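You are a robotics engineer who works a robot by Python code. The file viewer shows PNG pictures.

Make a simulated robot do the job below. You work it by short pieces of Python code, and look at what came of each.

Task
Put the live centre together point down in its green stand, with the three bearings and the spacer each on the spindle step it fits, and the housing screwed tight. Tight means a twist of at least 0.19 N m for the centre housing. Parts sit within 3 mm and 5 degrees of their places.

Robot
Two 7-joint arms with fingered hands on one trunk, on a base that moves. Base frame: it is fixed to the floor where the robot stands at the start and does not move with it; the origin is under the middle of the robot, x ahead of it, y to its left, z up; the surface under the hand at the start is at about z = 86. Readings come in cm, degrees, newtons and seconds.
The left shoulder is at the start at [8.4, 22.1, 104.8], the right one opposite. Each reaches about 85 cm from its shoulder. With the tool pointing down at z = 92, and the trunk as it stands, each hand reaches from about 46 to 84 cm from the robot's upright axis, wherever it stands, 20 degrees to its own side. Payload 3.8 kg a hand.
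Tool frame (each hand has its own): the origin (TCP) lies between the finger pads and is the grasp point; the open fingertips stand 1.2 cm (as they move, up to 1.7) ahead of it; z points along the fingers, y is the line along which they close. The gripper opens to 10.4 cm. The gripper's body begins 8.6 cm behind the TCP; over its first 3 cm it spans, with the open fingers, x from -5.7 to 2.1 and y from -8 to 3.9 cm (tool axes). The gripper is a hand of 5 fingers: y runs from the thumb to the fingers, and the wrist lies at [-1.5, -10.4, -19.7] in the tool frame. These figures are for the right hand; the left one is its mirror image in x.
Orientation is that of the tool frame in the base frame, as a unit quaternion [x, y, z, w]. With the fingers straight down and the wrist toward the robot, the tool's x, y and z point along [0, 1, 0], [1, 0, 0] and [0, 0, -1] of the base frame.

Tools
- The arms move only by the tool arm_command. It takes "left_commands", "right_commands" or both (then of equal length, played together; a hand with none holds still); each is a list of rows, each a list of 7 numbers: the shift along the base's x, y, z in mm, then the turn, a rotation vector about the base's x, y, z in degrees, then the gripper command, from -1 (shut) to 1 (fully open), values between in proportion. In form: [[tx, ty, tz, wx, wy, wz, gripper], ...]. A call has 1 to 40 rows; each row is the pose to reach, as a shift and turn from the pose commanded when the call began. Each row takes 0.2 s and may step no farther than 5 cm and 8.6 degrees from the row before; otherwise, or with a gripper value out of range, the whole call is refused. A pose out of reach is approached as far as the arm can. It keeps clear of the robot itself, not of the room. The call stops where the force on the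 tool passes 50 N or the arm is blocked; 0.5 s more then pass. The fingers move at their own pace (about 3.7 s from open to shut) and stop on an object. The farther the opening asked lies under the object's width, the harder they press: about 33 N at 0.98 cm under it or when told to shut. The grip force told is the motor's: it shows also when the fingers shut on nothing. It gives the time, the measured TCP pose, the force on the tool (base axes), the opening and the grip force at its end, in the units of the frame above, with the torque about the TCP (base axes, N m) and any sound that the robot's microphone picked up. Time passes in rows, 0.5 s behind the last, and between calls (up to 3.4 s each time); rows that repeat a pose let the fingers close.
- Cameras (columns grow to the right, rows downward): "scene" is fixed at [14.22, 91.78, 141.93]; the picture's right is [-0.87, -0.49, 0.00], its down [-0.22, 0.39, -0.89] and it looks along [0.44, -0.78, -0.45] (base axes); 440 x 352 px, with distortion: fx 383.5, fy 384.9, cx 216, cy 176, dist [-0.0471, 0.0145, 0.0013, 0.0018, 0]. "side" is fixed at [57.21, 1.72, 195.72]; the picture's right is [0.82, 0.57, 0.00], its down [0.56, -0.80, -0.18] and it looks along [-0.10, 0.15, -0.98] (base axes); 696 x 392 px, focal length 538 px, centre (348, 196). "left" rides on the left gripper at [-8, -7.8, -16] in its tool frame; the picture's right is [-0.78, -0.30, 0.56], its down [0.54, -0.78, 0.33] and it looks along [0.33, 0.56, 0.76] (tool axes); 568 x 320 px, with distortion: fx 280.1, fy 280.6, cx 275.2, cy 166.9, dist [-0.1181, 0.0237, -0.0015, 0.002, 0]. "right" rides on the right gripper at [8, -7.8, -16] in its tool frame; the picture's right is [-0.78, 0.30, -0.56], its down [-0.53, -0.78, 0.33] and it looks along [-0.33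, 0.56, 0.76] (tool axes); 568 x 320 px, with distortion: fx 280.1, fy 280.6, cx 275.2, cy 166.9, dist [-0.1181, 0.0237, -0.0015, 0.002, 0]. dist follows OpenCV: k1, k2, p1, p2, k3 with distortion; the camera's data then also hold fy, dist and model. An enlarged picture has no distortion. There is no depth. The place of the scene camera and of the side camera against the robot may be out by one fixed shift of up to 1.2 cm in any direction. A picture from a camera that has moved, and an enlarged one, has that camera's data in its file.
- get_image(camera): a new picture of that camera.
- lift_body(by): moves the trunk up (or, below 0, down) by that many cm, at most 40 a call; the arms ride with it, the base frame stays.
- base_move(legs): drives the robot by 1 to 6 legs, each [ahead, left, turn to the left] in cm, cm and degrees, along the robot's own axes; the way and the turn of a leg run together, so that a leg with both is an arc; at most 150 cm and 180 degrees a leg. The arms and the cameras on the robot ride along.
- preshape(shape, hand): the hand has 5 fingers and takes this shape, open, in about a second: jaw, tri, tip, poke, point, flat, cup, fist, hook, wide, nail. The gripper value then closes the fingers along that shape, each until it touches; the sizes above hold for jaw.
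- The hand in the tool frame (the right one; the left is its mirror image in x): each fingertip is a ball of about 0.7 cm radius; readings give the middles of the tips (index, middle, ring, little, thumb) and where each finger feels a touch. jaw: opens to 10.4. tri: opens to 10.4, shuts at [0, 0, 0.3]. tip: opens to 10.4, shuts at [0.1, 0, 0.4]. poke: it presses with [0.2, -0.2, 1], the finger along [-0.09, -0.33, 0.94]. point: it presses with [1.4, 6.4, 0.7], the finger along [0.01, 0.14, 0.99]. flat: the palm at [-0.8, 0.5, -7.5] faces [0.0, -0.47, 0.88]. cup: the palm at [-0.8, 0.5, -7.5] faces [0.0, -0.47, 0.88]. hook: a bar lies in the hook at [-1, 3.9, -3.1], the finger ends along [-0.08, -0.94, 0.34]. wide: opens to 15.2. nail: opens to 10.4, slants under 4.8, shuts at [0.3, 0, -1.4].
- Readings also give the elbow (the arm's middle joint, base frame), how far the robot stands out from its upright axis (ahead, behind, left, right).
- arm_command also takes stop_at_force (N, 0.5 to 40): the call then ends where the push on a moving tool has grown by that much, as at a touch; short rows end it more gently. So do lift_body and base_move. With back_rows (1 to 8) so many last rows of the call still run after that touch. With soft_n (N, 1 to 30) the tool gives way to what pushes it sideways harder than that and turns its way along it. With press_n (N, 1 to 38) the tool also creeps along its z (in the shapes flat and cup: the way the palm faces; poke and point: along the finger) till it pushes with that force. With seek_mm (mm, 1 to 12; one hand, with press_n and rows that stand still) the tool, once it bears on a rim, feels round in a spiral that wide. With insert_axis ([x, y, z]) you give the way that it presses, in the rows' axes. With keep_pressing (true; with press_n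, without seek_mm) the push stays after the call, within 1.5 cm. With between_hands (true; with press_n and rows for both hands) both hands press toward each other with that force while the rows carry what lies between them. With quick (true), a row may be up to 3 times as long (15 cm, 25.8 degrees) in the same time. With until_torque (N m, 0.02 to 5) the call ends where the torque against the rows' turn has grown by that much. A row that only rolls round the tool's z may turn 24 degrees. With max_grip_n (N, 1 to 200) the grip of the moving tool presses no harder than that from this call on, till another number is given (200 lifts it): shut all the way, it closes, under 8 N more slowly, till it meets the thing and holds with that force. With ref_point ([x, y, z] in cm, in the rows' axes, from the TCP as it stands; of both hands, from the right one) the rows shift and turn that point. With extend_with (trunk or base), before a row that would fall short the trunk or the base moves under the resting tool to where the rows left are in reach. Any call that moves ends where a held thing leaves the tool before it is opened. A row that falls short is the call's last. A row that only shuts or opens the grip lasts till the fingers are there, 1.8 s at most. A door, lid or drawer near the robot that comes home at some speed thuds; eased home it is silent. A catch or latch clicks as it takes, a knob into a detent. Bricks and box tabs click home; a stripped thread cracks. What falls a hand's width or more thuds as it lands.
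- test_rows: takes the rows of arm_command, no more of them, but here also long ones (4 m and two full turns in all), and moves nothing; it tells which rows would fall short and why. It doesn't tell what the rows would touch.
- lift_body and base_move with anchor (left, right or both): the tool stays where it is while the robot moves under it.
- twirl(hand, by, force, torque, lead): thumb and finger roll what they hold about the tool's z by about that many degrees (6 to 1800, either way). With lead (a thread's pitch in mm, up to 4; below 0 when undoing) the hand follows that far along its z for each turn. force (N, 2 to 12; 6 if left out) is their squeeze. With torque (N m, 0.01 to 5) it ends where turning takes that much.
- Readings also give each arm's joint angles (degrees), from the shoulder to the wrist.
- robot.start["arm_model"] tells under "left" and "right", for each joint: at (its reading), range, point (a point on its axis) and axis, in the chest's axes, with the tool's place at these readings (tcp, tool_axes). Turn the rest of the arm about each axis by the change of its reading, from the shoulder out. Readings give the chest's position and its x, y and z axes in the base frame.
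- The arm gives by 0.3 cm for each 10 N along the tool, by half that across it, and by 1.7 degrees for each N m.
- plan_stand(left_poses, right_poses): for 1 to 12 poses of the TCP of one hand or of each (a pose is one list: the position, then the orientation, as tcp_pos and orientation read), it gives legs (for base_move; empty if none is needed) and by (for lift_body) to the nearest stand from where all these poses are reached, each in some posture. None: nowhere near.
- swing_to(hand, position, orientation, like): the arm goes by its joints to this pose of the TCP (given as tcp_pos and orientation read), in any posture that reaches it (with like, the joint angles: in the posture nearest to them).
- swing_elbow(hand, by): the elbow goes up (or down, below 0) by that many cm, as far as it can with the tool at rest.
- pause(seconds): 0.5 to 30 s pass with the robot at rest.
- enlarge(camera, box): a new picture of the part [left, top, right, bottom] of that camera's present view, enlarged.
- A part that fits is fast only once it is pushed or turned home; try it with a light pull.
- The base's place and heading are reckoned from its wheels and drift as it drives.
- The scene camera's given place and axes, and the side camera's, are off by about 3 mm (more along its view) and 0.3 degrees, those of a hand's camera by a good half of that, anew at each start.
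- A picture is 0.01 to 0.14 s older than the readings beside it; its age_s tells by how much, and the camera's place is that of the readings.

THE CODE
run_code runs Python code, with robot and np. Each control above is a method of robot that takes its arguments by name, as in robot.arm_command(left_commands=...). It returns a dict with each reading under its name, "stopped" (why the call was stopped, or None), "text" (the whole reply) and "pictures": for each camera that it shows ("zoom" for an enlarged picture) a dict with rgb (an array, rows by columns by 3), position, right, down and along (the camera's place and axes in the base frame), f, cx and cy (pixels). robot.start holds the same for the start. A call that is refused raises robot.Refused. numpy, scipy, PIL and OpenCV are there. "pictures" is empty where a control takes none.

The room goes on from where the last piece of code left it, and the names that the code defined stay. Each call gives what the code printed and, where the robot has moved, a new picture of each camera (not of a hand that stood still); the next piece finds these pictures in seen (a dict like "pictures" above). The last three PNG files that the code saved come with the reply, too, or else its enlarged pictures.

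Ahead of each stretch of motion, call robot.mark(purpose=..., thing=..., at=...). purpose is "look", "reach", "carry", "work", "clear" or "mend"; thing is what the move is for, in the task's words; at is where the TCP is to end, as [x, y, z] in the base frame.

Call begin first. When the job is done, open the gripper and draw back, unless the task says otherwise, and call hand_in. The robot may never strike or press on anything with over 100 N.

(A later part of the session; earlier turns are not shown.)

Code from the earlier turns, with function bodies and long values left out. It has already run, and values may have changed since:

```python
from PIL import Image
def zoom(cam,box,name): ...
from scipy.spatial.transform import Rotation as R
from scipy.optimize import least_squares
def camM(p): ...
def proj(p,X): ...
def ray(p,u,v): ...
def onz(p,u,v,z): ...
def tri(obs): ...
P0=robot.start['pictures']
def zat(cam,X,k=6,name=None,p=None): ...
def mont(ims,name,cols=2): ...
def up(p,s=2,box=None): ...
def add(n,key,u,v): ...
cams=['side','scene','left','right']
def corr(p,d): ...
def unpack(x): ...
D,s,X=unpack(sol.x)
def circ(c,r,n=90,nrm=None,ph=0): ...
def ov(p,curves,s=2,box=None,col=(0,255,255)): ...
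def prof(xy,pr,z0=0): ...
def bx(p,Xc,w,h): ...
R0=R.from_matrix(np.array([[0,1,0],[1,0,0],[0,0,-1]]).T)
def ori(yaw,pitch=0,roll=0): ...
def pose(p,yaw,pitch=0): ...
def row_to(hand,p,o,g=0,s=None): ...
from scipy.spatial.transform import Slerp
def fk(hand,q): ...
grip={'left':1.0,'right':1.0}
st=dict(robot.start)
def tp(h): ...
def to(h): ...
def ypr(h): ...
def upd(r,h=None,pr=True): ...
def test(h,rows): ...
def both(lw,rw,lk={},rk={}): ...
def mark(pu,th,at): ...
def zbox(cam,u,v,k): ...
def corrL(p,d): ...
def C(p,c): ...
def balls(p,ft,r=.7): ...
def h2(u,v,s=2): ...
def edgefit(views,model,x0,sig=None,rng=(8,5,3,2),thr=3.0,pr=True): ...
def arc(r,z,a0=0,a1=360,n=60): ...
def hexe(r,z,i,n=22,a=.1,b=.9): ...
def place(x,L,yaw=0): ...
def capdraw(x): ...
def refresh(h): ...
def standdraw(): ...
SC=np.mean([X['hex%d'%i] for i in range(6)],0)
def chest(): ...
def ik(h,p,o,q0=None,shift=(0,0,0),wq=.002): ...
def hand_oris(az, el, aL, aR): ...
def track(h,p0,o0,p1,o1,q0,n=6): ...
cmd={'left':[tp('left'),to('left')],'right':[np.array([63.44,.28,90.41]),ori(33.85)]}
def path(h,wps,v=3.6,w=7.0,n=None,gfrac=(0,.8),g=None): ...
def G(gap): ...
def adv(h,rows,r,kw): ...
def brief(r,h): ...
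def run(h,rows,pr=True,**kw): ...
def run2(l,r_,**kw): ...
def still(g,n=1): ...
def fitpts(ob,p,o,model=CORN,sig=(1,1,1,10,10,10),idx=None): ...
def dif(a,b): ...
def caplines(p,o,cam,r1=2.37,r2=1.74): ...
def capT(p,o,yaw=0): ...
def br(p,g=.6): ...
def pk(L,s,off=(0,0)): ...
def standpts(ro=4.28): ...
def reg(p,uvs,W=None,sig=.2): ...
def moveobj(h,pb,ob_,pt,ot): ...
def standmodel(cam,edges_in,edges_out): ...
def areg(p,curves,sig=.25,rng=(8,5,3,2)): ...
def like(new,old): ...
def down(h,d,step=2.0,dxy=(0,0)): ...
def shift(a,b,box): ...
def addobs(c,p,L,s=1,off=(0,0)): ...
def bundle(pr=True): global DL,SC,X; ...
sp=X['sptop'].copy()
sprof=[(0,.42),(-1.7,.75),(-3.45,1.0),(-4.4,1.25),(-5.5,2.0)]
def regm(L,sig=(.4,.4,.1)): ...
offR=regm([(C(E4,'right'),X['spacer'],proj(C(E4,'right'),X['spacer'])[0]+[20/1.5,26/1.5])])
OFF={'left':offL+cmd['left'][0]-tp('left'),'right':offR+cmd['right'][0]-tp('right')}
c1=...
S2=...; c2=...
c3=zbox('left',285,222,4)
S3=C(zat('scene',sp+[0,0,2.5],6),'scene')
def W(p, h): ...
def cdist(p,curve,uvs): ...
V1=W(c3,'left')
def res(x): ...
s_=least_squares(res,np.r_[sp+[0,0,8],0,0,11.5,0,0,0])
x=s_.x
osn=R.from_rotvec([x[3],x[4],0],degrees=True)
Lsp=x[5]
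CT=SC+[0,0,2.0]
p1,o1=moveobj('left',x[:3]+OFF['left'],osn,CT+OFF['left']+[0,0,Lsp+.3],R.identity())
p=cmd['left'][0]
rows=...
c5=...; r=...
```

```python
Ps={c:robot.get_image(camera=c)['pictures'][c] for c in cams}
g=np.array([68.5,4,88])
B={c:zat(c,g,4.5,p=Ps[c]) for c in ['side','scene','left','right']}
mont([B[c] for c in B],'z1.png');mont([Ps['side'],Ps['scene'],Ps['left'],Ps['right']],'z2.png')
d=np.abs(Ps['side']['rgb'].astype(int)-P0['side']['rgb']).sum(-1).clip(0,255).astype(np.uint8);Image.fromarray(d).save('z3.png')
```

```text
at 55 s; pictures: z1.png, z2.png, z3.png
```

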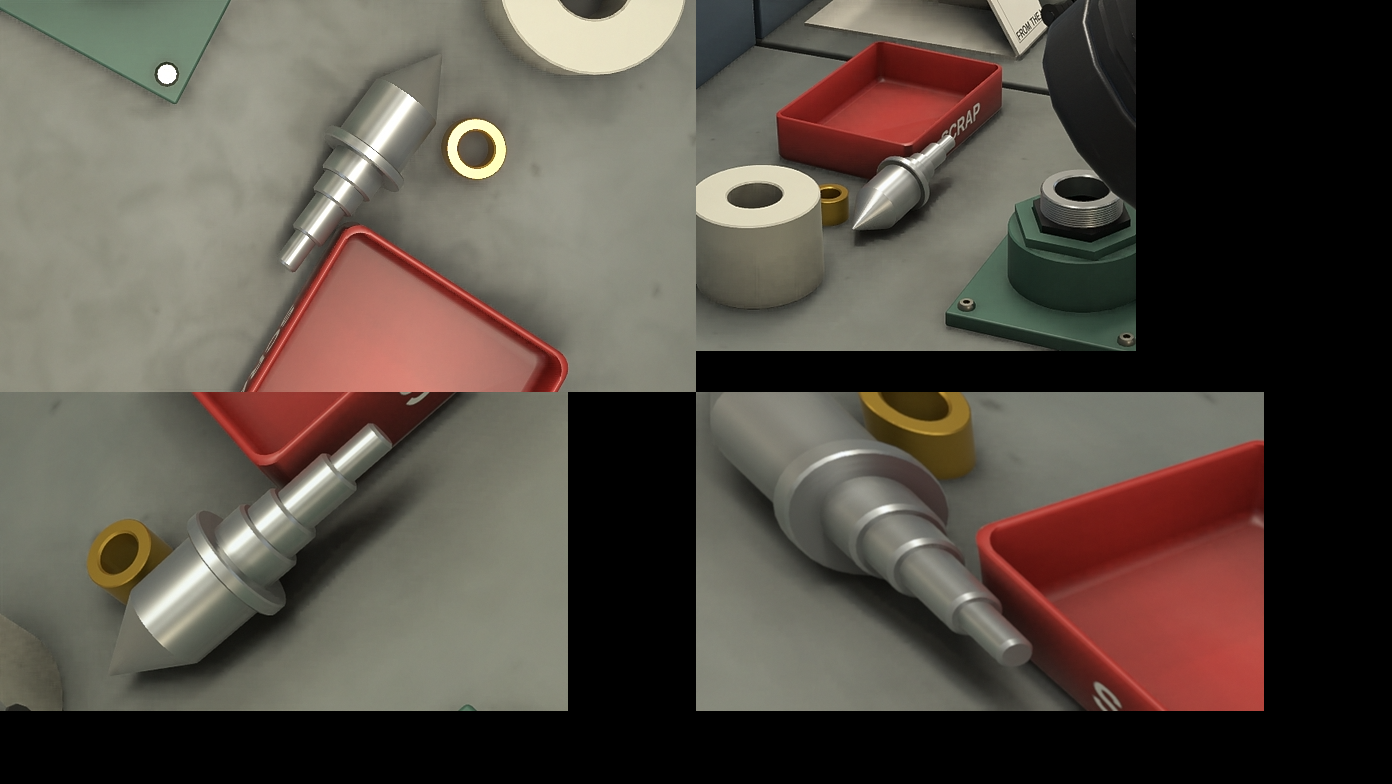

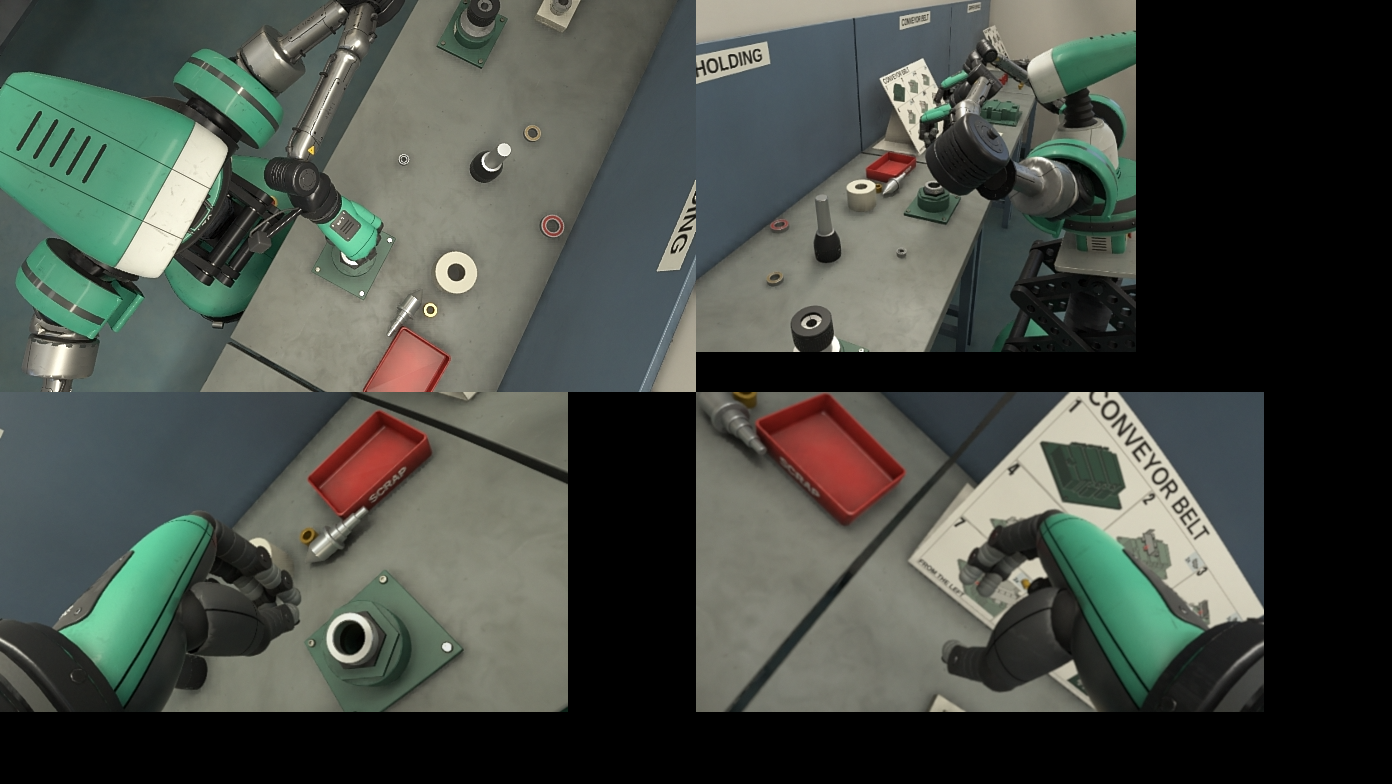

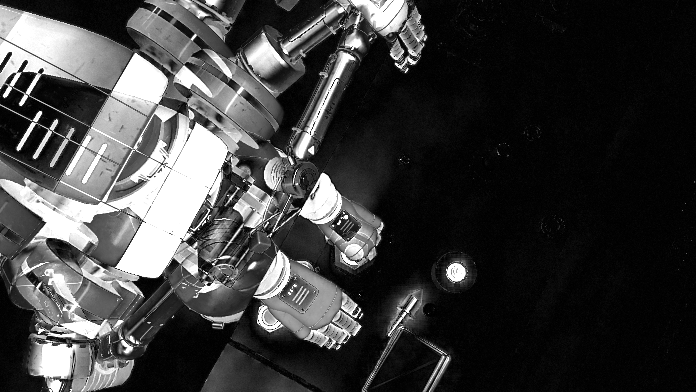

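```python
cmd['left'][0]=(cmd['left'][0]+tp('left'))/2
Vc=C(c5,'left');offc=regm([(Vc,X['scr10'],h2(1148,37,2.5)),(Vc,X['scr11'],h2(628,496,2.5))]+[(Vc,w,h2(u,v,2.5)) for w,(u,v) in zip(circ(SC,4.26,6,ph=7.1)[[5,4,3,2]],[(1062,197),(1272,434),(1163,757),(851,773)])])
print('off at stand',offc+cmd['left'][0]-tp('left'))
VL=C(B['left'],'left');VL['position']=VL['position']-offc
VR=C(B['right'],'right');VR['position']=VR['position']-offR
tip,e1=tri([(C(B['side'],'side'),442,53),(C(B['scene'],'scene'),156,230),(VL,108,283)])
tail,e2=tri([(C(B['side'],'side'),288,267),(VR,321,260),(VL,383,42)])
ua=(tip-tail)/np.linalg.norm(tip-tail);print(tip,e1,tail,e2,np.linalg.norm(tip-tail),ua)
SPR=[(0,.42),(1.65,.75),(3.4,1.0),(4.4,1.25),(5.55,2.0),(6.05,2.0),(9.05,1.6)]
cv=[circ(tail+ua*s,r,60,nrm=ua) for s,r in SPR]
mont([ov(C(B['side'],'side'),cv,3,[250,30,550,300]),ov(VL,cv,2.5,[60,0,420,319])],'z1.png')
seg=[(0,1.65,.5),(1.65,3.4,.75),(3.4,4.4,1),(4.4,5.55,1.25),(5.55,6.05,2),(6.05,9.05,1.6)]
m=[np.pi*r*r*(b-a) for a,b,r in seg]+[np.pi*1.6**2*2.7/3];c=[(a+b)/2 for a,b,r in seg]+[9.05+2.7/4];print('mass',sum(m)*7.85,'com',np.dot(m,c)/sum(m))
print('tray corner',onz(C(B['side'],'side'),355,226,89.5),onz(C(B['side'],'side'),560,350,89.5),'spacer',onz(C(B['side'],'side'),476.5,149,87.79))
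```

```text
off [ 0.179 -0.032  0.081] [-0.3  0.7  0.9  0.3  0.4 -0.1 -0.   0.1 -0.5 -0.6  0.1  0.1  0.4 -0.1
  0.8]
off at stand [ 0.075 -0.077  0.032]
[69.371 10.958 87.172] [np.float64(0.03), np.float64(0.02), np.float64(0.04)] [68.742 -0.453 88.914] [np.float64(0.06), np.float64(0.13), np.float64(0.17)] 11.56082392050579 [ 0.054  0.987 -0.151]
mass 398.9676193301564 com 6.654554094357993
tray corner [70.116  2.599 89.5  ] [80.035  3.379 89.5  ] spacer [72.797  8.369 87.79 ]
at 55 s; pictures: z1.png
```

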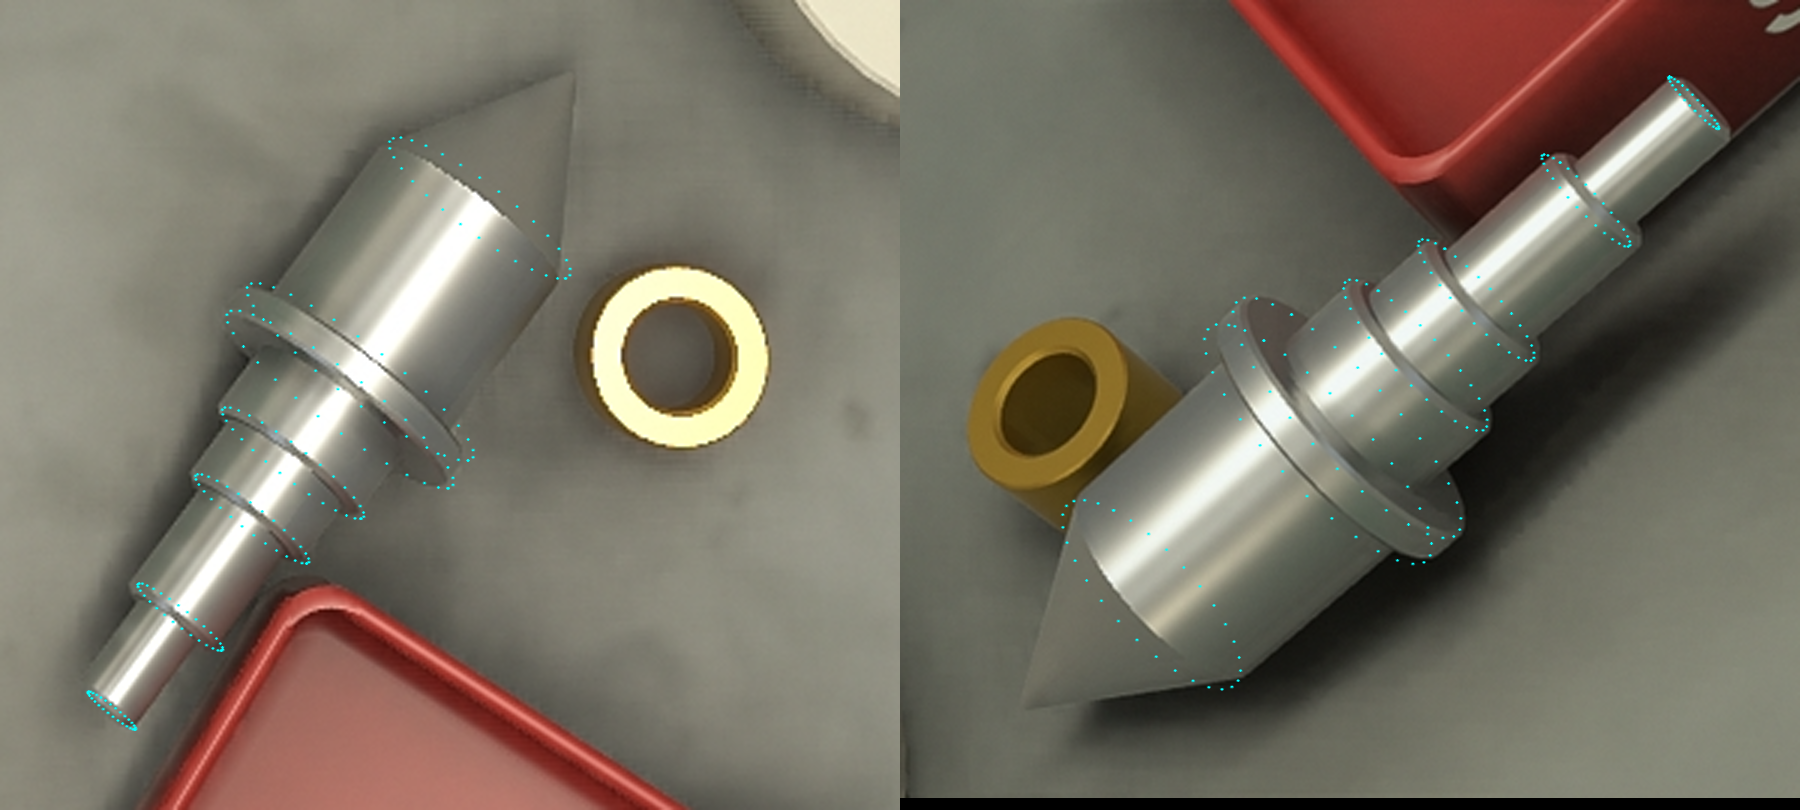

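```python
OFF['left']=np.array([.06,-.12,.04])
yv=np.cross([0,0,-1],ua);yv/=np.linalg.norm(yv);nv=np.cross(ua,yv);print(yv,nv)
th=np.radians(30);zt=nv*np.cos(th)+ua*np.sin(th);og=R.from_matrix(np.c_[np.cross(yv,zt),yv,zt]);print((og*R0.inv()).as_euler('ZYX',degrees=True))
Bm=tail+6.62*ua+.28*nv+OFF['left'];tg=Bm-og.apply([0,0,.33])
def upright(yaw): return R.from_euler('z',yaw,degrees=True)*R.from_euler('x',-60,degrees=True)*R0
print(upright(-25).apply([np.cos(th),0,np.sin(th)]))
for y in(-15,-25,-35,-45):
    ou=upright(y);print(y,ik('left',CT+[0,0,1],ou)[0].round(),end=' ')
    test('left',[row_to('left',q,oo,-.3) for q,oo in[(tg+[0,0,5],og),(tg,og),(tg+[-2,0,6],og),(CT+[0,0,6],ou),(CT+[0,0,.8],ou)]])
rows=path('left',[(tg+[-2,0,8.5],og),(tg+[0,0,4.2],og)],v=3)
if test('left',rows):
    mark('mend','spindle',tg)
    upd(robot.preshape(shape='tip',hand='left'),'left',False);print(st['left_finger_gap']);grip['left']=G(min(st['left_finger_gap'],10.4))
    rows=path('left',[(tg+[-2,0,8.5],og),(tg+[0,0,4.2],og)],v=3,g=G(4.4),gfrac=(0,.5),n=12)
    r=run('left',rows)
    refresh('left');c5=zbox('left',300,225,3)
    SPR=[(0,.42),(1.62,.75),(3.4,1.0),(4.35,1.25),(5.5,2.0),(5.92,2.0),(8.95,1.55)]
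    cv=[circ(tail+ua*s,r,60,nrm=ua) for s,r in SPR];ft=cmd['left'][0]-OFF['left']+to('left').apply(np.array(st['left_fingertips']))
    S2=C(zat('scene',tg+[0,0,3],6),'scene');R2=C(zbox('right',50,25,4),'right')
    mont([ov(br(W(c5,'left')),cv,2),ov(br(S2),cv+balls(S2,ft[[0,4]]),2)],'z1.png',1)
```

```text
[ 0.998 -0.055  0.   ] [-0.008 -0.15  -0.989]
[-3.157  0.    21.332]
[ 0.  0. -1.]
-15 [-39.  85.  51. 136. 127. -31.  25.] 5 left hand would fall short: row 1, 2, 3 (row 1: joint 2 at its end (1 is at the shoulder); short by 1.3 cm and 1.0 degrees; another posture of the arm reaches the last pose; with extend_with the robot looks for a place from which the rows are in reach)
-25 [-50.  92.  61. 128. 144. -38.   7.] 5 left hand would fall short: row 1, 2, 3 (row 1: joint 2 at its end (1 is at the shoulder); short by 1.3 cm and 1.0 degrees; another posture of the arm reaches the last pose; with extend_with the robot looks for a place from which the rows are in reach)
-35 [-53.  99.  63. 121. 154. -46.  -5.] 5 left hand would fall short: row 1, 2, 3 (row 1: joint 2 at its end (1 is at the shoulder); short by 1.3 cm and 1.0 degrees; another posture of the arm reaches the last pose; with extend_with the robot looks for a place from which the rows are in reach)
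-45 [-56. 106.  66. 113. 159. -56. -13.] 5 left hand would fall short: row 1, 2, 3 (row 1: joint 2 at its end (1 is at the shoulder); short by 1.3 cm and 1.0 degrees; another posture of the arm reaches the last pose; with extend_with the robot looks for a place from which the rows are in reach)
9 left hand would fall short: row 6, 7, 8, 9 (row 6: joint 2 at its end (1 is at the shoulder); short by 1.5 cm and 1.0 degrees; another posture of the arm reaches the last pose; with extend_with the robot looks for a place from which the rows are in reach)
at 55 s; pictures: scene, side
```

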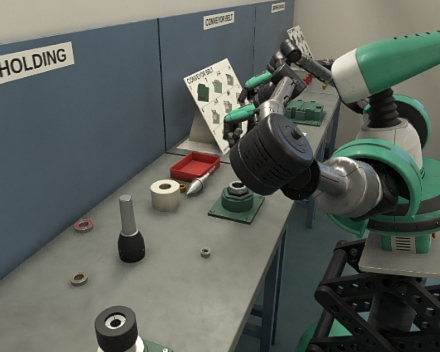

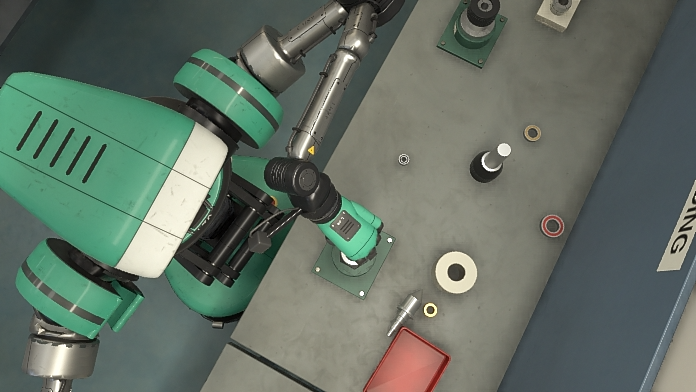

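```python
def upright(yaw): return R.from_euler('z',yaw,degrees=True)*R.from_euler('x',np.degrees(th)-90,degrees=True)*R0
for thd in(22,20,18,16):
    th=np.radians(thd);zt=nv*np.cos(th)+ua*np.sin(th);og=R.from_matrix(np.c_[np.cross(yv,zt),yv,zt]);tg=Bm-og.apply([0,0,.33]);ou=upright(-28)
    ok=test('left',[row_to('left',q,oo,-.3) for q,oo in[(tg+[-2,0,8.5],og),(tg+[.5,-.5,4],og),(tg+[.5,-.5,0],og),(tg+[-2,0,6],og),(CT+[0,0,6],ou),(CT+[0,0,.8],ou)]])
    if ok: break
print(thd,ok)
if ok:
    mark('mend','spindle',tg)
    upd(robot.preshape(shape='tip',hand='left'),'left',False);print(st['left_finger_gap']);grip['left']=G(min(st['left_finger_gap'],10.4))
    rows=path('left',[(tg+[-2,0,8.5],og),(tg+[0,0,4.2],og)],v=3,g=G(4.4),gfrac=(0,.5),n=12)
    r=run('left',rows)
    refresh('left');c5=zbox('left',300,225,3)
    SPR=[(0,.42),(1.62,.75),(3.4,1.0),(4.35,1.25),(5.5,2.0),(5.92,2.0),(8.95,1.55)]
    cv=[circ(tail+ua*s,r,60,nrm=ua) for s,r in SPR];ft=cmd['left'][0]-OFF['left']+to('left').apply(np.array(st['left_fingertips']))
    S2=C(zat('scene',tg+[0,0,3],6),'scene');R2=zbox('right',50,25,4)
    mont([ov(br(W(c5,'left')),cv,2),ov(br(S2),cv+balls(S2,ft[[0,4]]),2)],'z1.png',1)
```

```text
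6 every row is in reach
22 True
9.43
left t 58.8 ypr [-3.286 -0.19  13.25 ] cmd [69.156  5.843 92.201]
   tcp_pos [69.05, 5.78, 92.16]
   wrist_force [-0.6, -0.9, -0.1]
   ft_torque [0.02, -0.03, 0.04]
   finger_gap 4.28
   gripper_force 0.1
   fingertips [[-0.03, 2.97, 0.33], [0.87, -0.49, -4.7], [2.48, -0.71, -5.52], [3.63, -0.81, -6.17], [0.05, -3.1, 0.34]]
   joint angles [-44.9, 146.6, 68.7, 109.5, 72.5, -76.8, 70.2]
left now [69.157  5.851 92.163] [-3.392 -0.027 13.127] moved [0.107 0.071 0.003]
at 59 s; pictures: scene, left, side, z1.png
```

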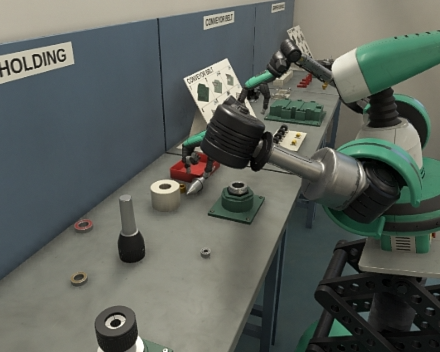

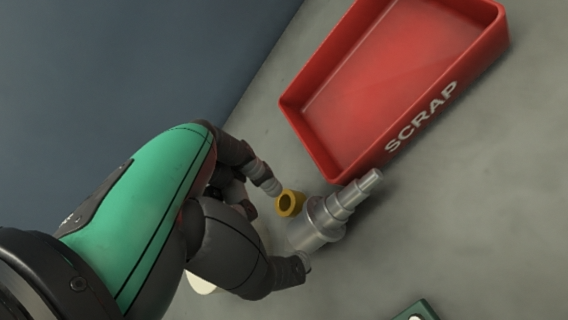

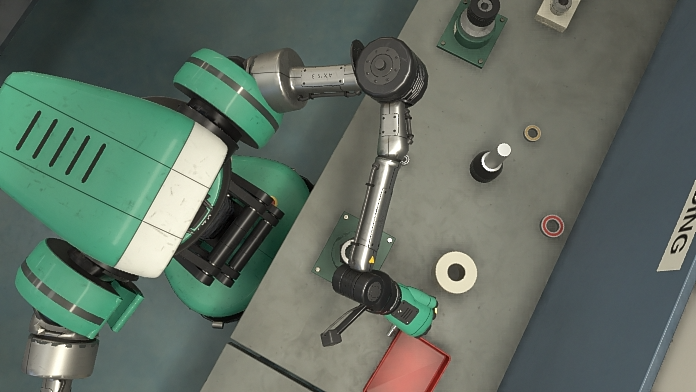

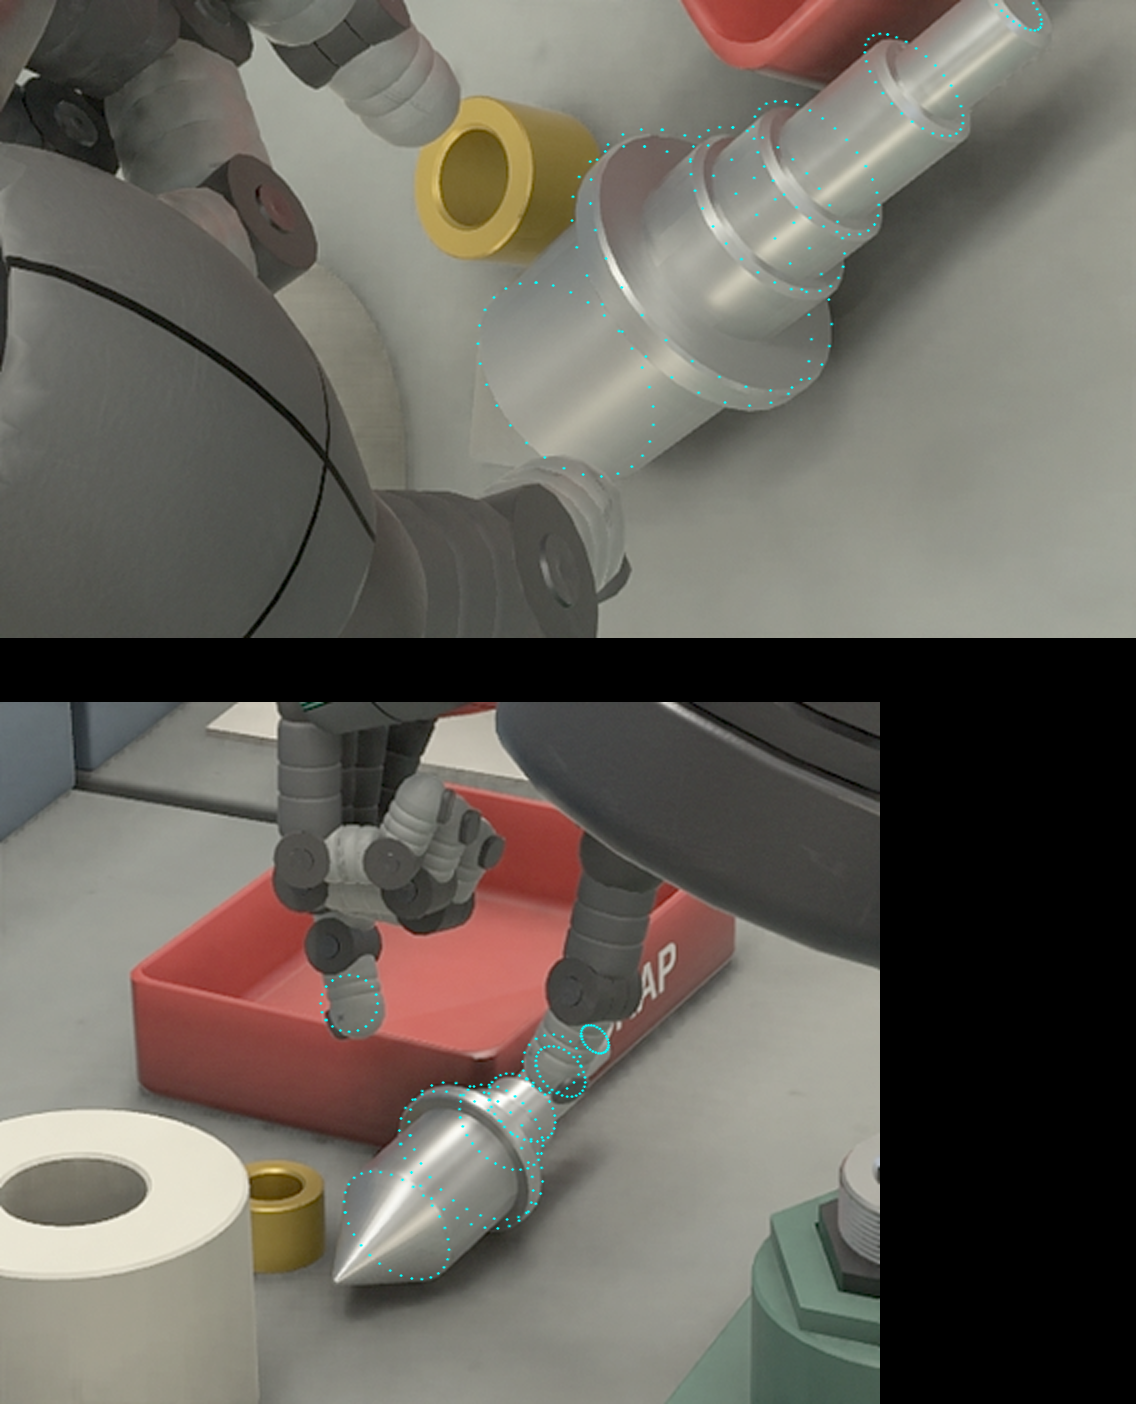

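```python
tg2=tg+ua*.07
r=run('left',path('left',[(tg2,og)],n=5,g=G(4.0)),stop_at_force=4,pr=False)
if not r['stopped']:
    r=run('left',still(-1,3),max_grip_n=12)
    d0=zbox('left',290,212,3);mont([up(br(d0),1.5),up(br(zat('scene',tg+[0,0,2],6)),1.5),up(br(zbox('right',50,25,4)),1.5)],'z1.png')
```

```text
left t 62.6 ypr [-3.286 -0.19  13.25 ] cmd [69.159  5.912 87.99 ]
   tcp_pos [69.11, 5.99, 87.88]
   wrist_force [0.1, -0.3, 0.0]
   mean force [0.15, 0.05, 0.06]
   ft_torque [0.01, -0.01, -0.03]
   finger_gap 2.67
   gripper_force 5.5
   fingertips [[0.01, 1.88, 0.33], [0.9, -0.25, -5.46], [2.54, -0.7, -6.36], [3.64, -0.72, -6.77], [0.05, -2.37, 0.32]]
   touch [[-0.08, 1.47, 0.27], None, None, None, [-0.14, -1.71, 0.21]]
   joint angles [-49.1, 146.7, 66.7, 110.8, 67.1, -74.9, 73.9]
at 63 s; pictures: scene, left, side, z1.png
```

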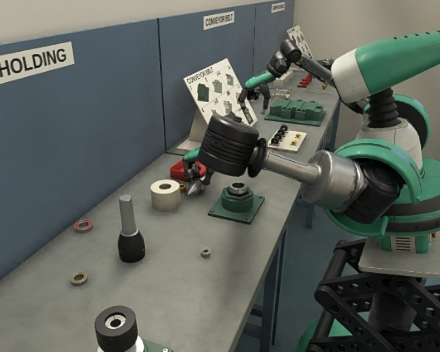

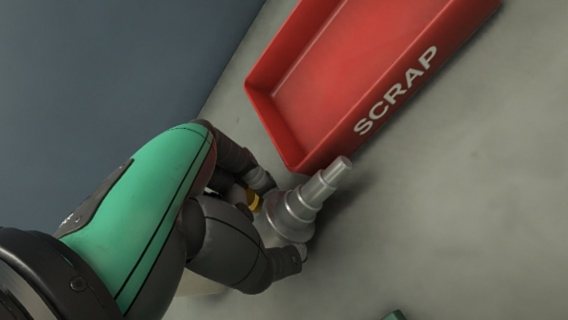

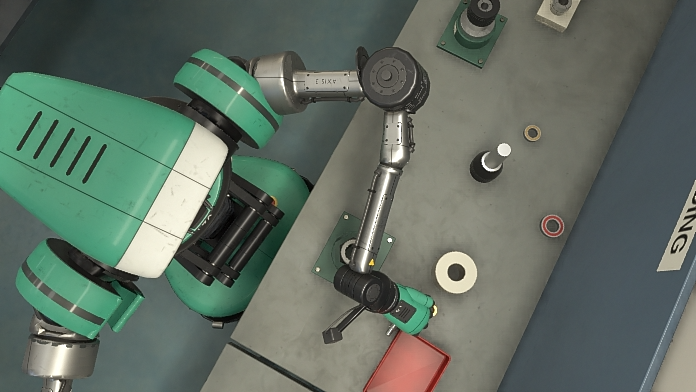

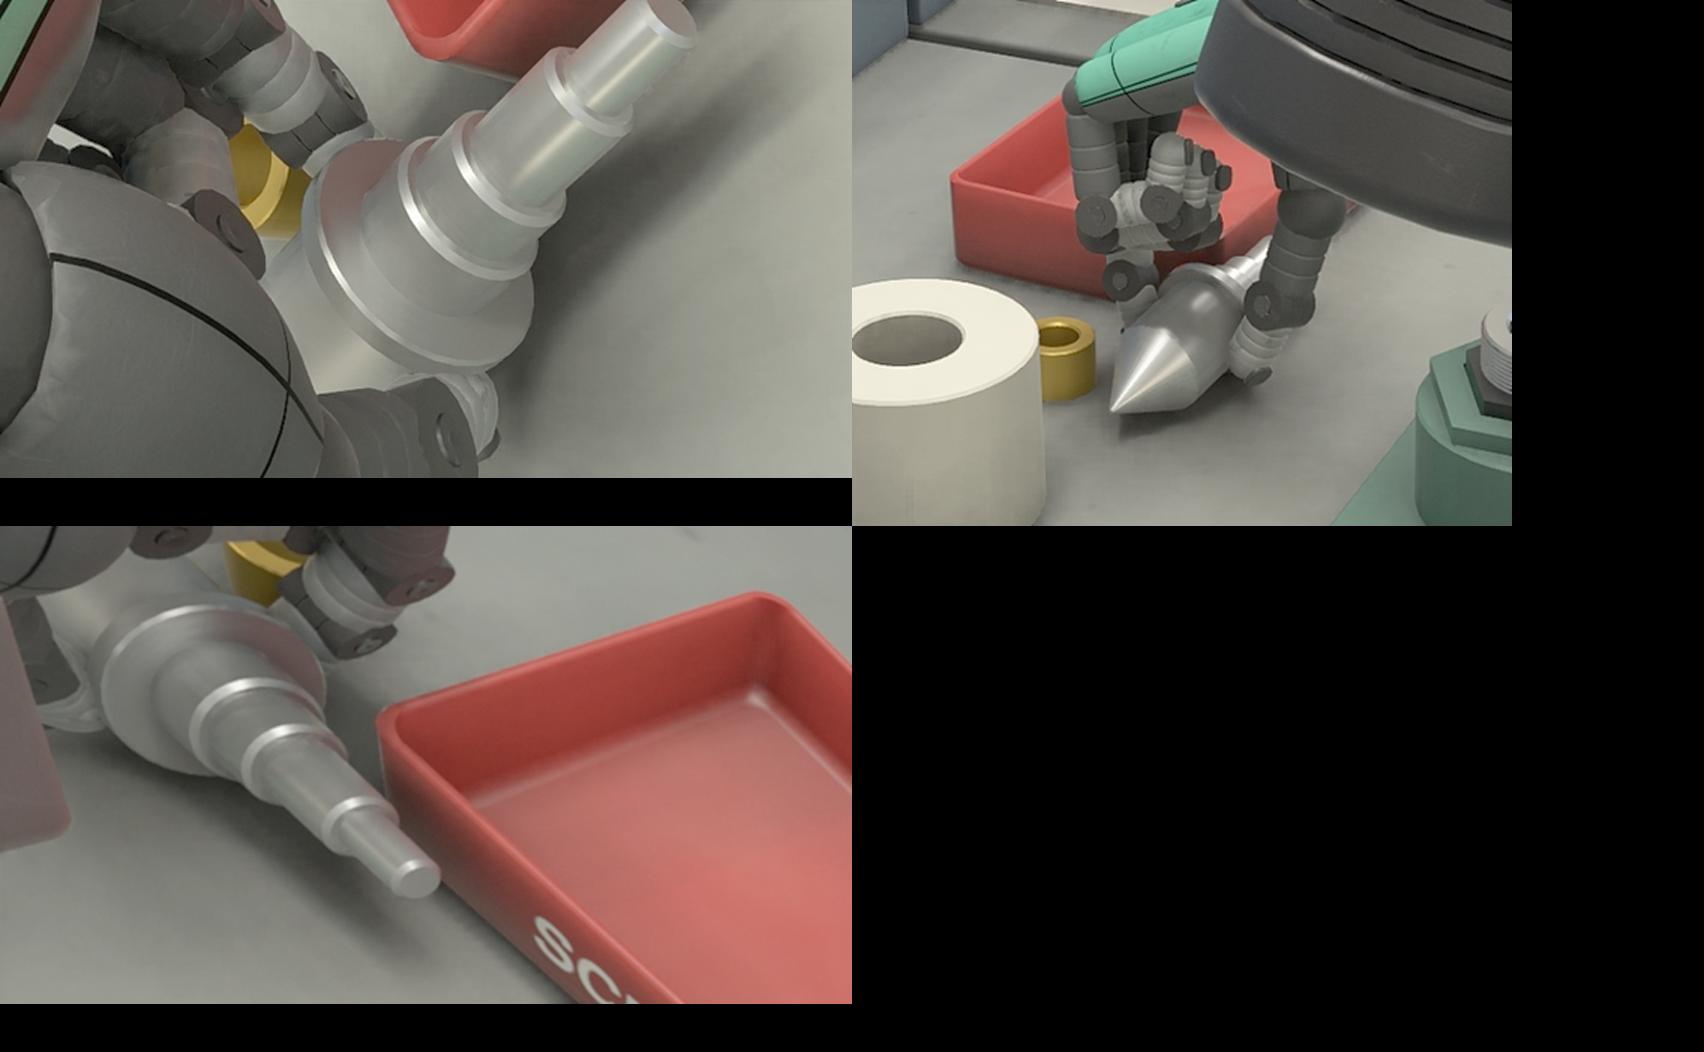

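```python
p=cmd['left'][0]
rows=path('left',[(p+[-.2,0,.6],None),(p+[-1.0,.1,1.3],None)],n=5);rows+=[rows[-1]]*2
r=run('left',rows)
d1=zbox('left',290,212,3);mont([up(br(d1),1.5),up(dict(d1,rgb=dif(d0,d1)),1.5),up(br(zat('scene',tg+[0,0,2],6)),1.5),up(br(zbox('right',50,25,4)),1.5)],'z1.png')
```

```text
left t 64.2 ypr [-3.286 -0.19  13.25 ] cmd [68.159  6.012 89.29 ]
   tcp_pos [68.1, 6.03, 89.23]
   wrist_force [-0.1, 0.1, -3.5]
   mean force [0.0, 0.33, -3.4]
   ft_torque [0.02, -0.01, 0.01]
   finger_gap 2.48
   gripper_force 12.1
   fingertips [[0.01, 1.88, 0.33], [0.82, -0.32, -5.95], [2.46, -0.36, -6.55], [3.64, -0.64, -6.96], [0.02, -2.27, 0.28]]
   touch [[-0.02, 1.49, 0.43], None, None, None, [0.0, -1.6, 0.24]]
   joint angles [-47.2, 145.7, 67.4, 113.0, 68.6, -76.3, 74.1]
at 64 s; pictures: scene, left, side, z1.png
```

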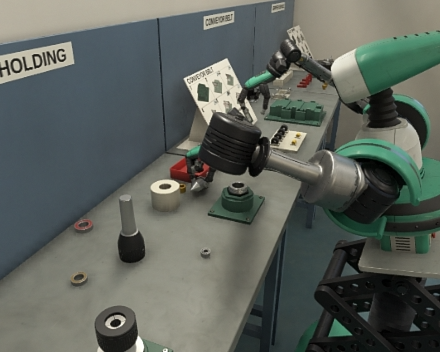

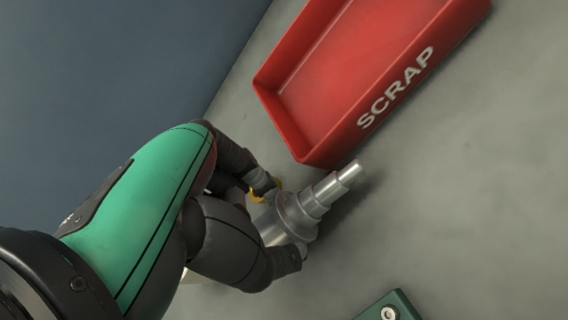

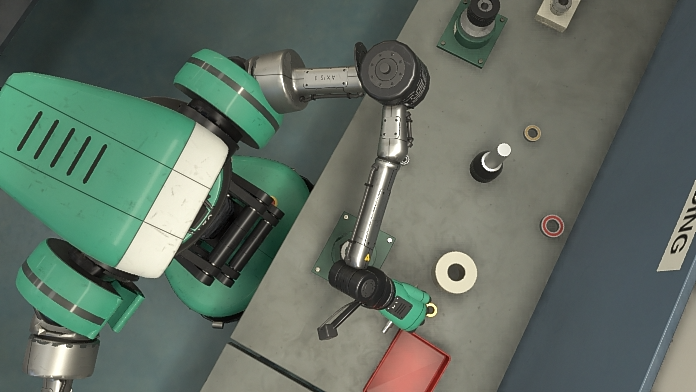

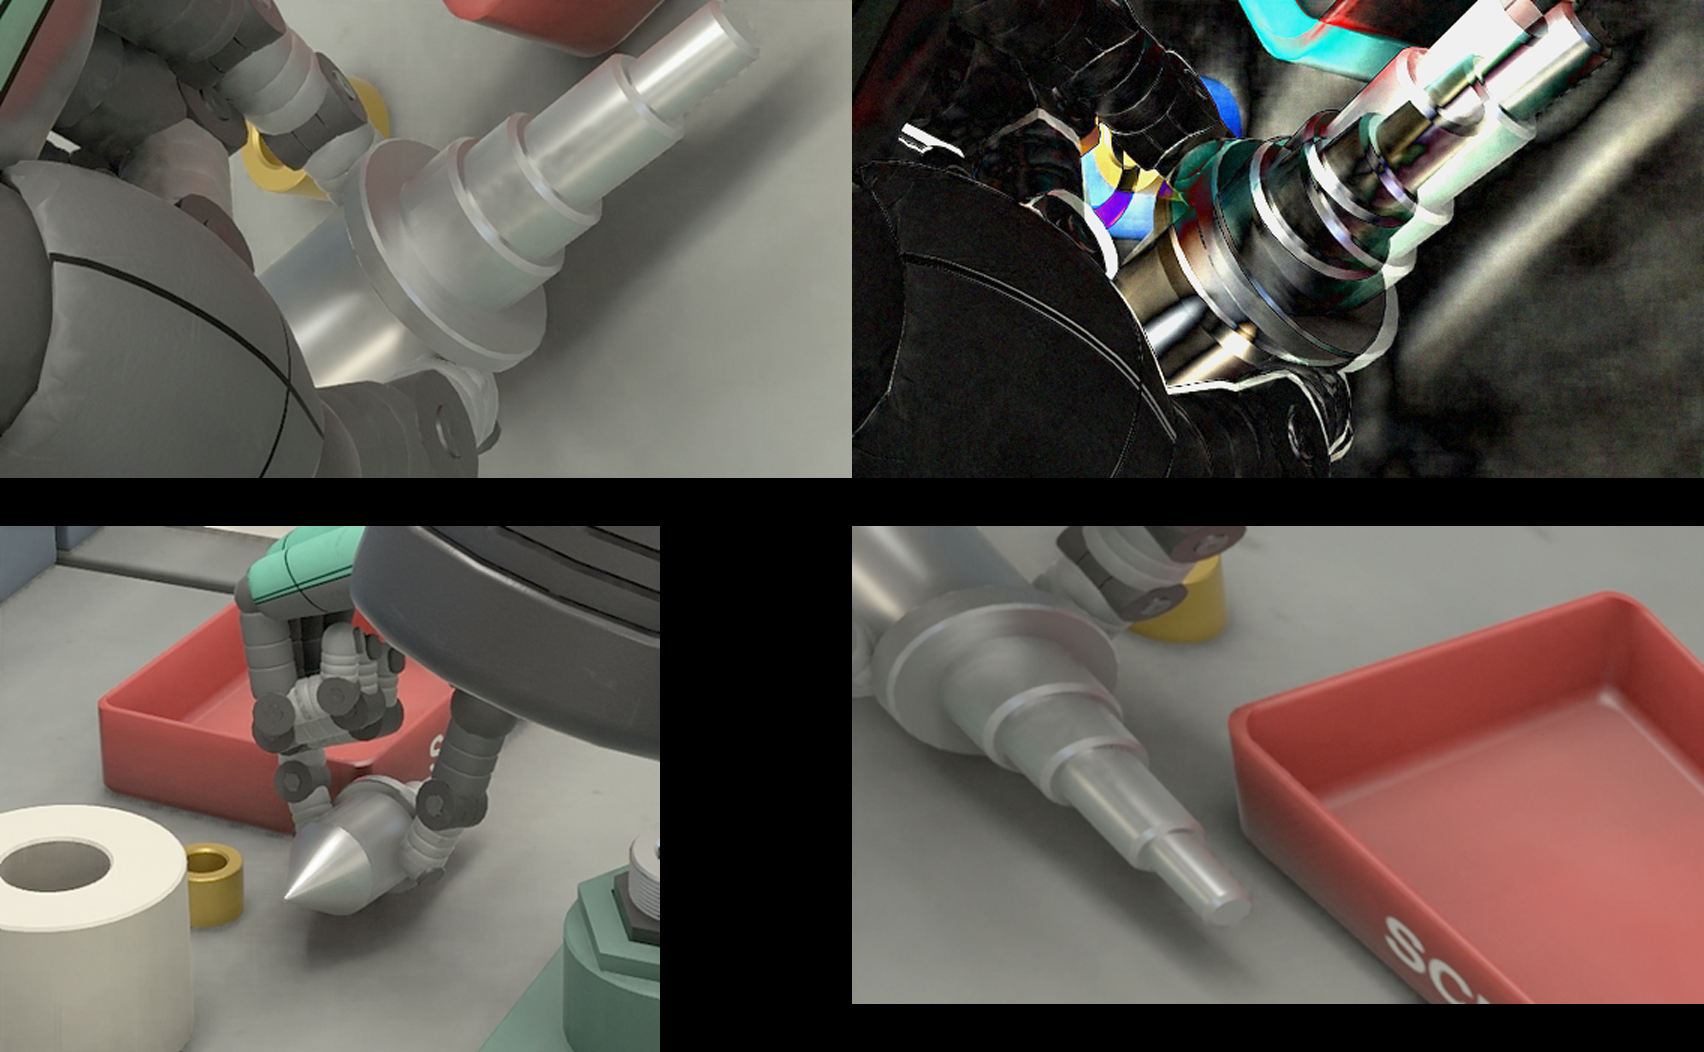

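```python
r=robot.pause(seconds=.5);upd(r,'left',False);brief(r,'left');refresh('left')
d2=zbox('left',290,212,3);print(shift(d1,d2,(400,10,515,100)))
S2=C(zat('scene',tg+[0,0,2],6),'scene');R2=C(zbox('right',50,25,4),'right');R2['position']=R2['position']-offR;T2=C(zat('side',tg+[0,-2,2],6),'side');L2=W(zbox('left',310,195,3),'left')
mont([up(br(L2),1.5),up(br(T2),1.25),up(br(S2),1.5),up(br(R2),1.5)],'z1.png')
```

```text
left t 64.7 ypr [-3.286 -0.19  13.25 ] cmd [68.159  6.012 89.29 ]
   tcp_pos [68.1, 6.02, 89.24]
   wrist_force [-0.3, -0.2, -4.9]
   mean force [0.06, -0.44, -3.97]
   ft_torque [0.0, 0.0, 0.01]
   finger_gap 2.48
   gripper_force 12.0
   fingertips [[0.01, 1.88, 0.33], [0.82, -0.32, -5.95], [2.46, -0.36, -6.55], [3.64, -0.64, -6.96], [0.02, -2.27, 0.28]]
   touch [[0.02, 1.51, 0.44], None, None, None, [-0.01, -1.65, 0.3]]
   joint angles [-47.2, 145.7, 67.4, 113.0, 68.6, -76.3, 74.1]
left now [68.014  6.027 89.179] [-3.36   0.004 13.129] moved [-0.086  0.007 -0.061]
(np.float64(-0.05000000000000071), np.float64(-0.05000000000000071), np.float32(0.98419523))
at 65 s; pictures: scene, side, z1.png
```

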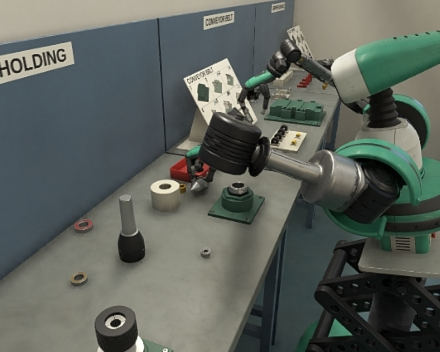

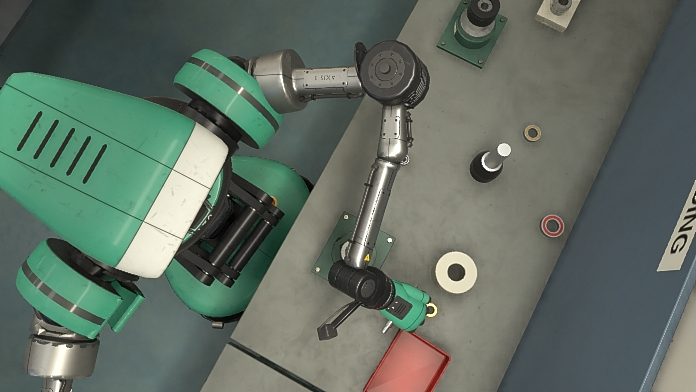

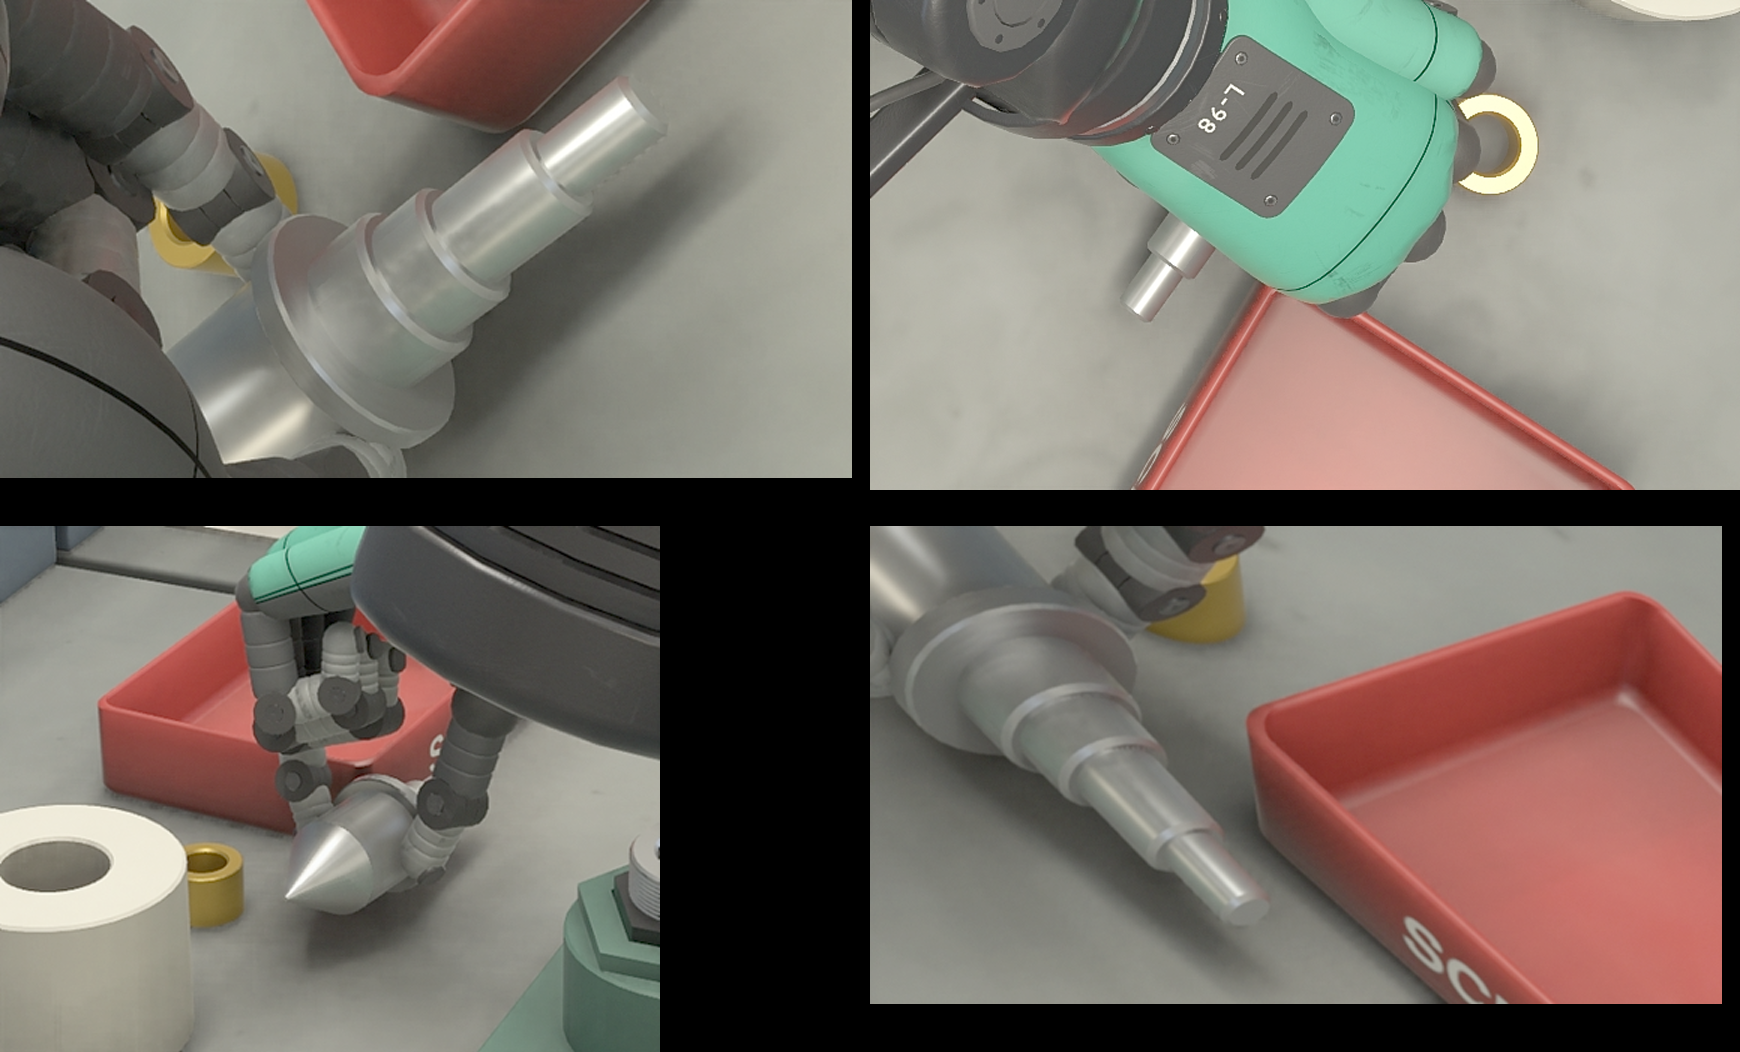

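```python
tail2,e=tri([(R2,*h2(379,384,1.5)),(T2,*h2(265,313,1.25)),(L2,*h2(647,100,1.5))]);print(tail2,e)
dv=ray(S2,*h2(287,372,1.5));w=S2['position']-tail2;b=w@dv;t=-b-np.sqrt(b*b-(w@w-11.56**2));tip2=S2['position']+t*dv
ua2=(tip2-tail2)/11.56;print(tip2,ua2)
oo=cmd['left'][1];ut=oo.inv().apply(ua2);tt=oo.inv().apply(tail2+OFF['left']-cmd['left'][0]);print('tool',ut,tt,np.degrees(np.arcsin(ut)))
bm=np.array([0,-.2,.31]);s0=(bm-tt)@ut;print('pinch at s',s0,'axis point',tt+s0*ut)
cv=[circ(tail2+ua2*s,r,60,nrm=ua2) for s,r in SPR];mont([ov(br(L2),cv,1.5),ov(br(R2),cv,1.5),ov(br(S2),cv,1.5)],'z1.png')
```

```text
[67.575 -0.471 88.633] [np.float64(0.07), np.float64(0.02), np.float64(0.08)]
[67.84  11.081 88.988] [0.023 0.999 0.031]
tool [ 0.979 -0.032  0.2  ] [-6.586 -0.16  -0.926] [78.285 -1.841 11.566]
pinch at s 6.697780437578889 axis point [-0.028 -0.375  0.417]
at 65 s; pictures: z1.png
```

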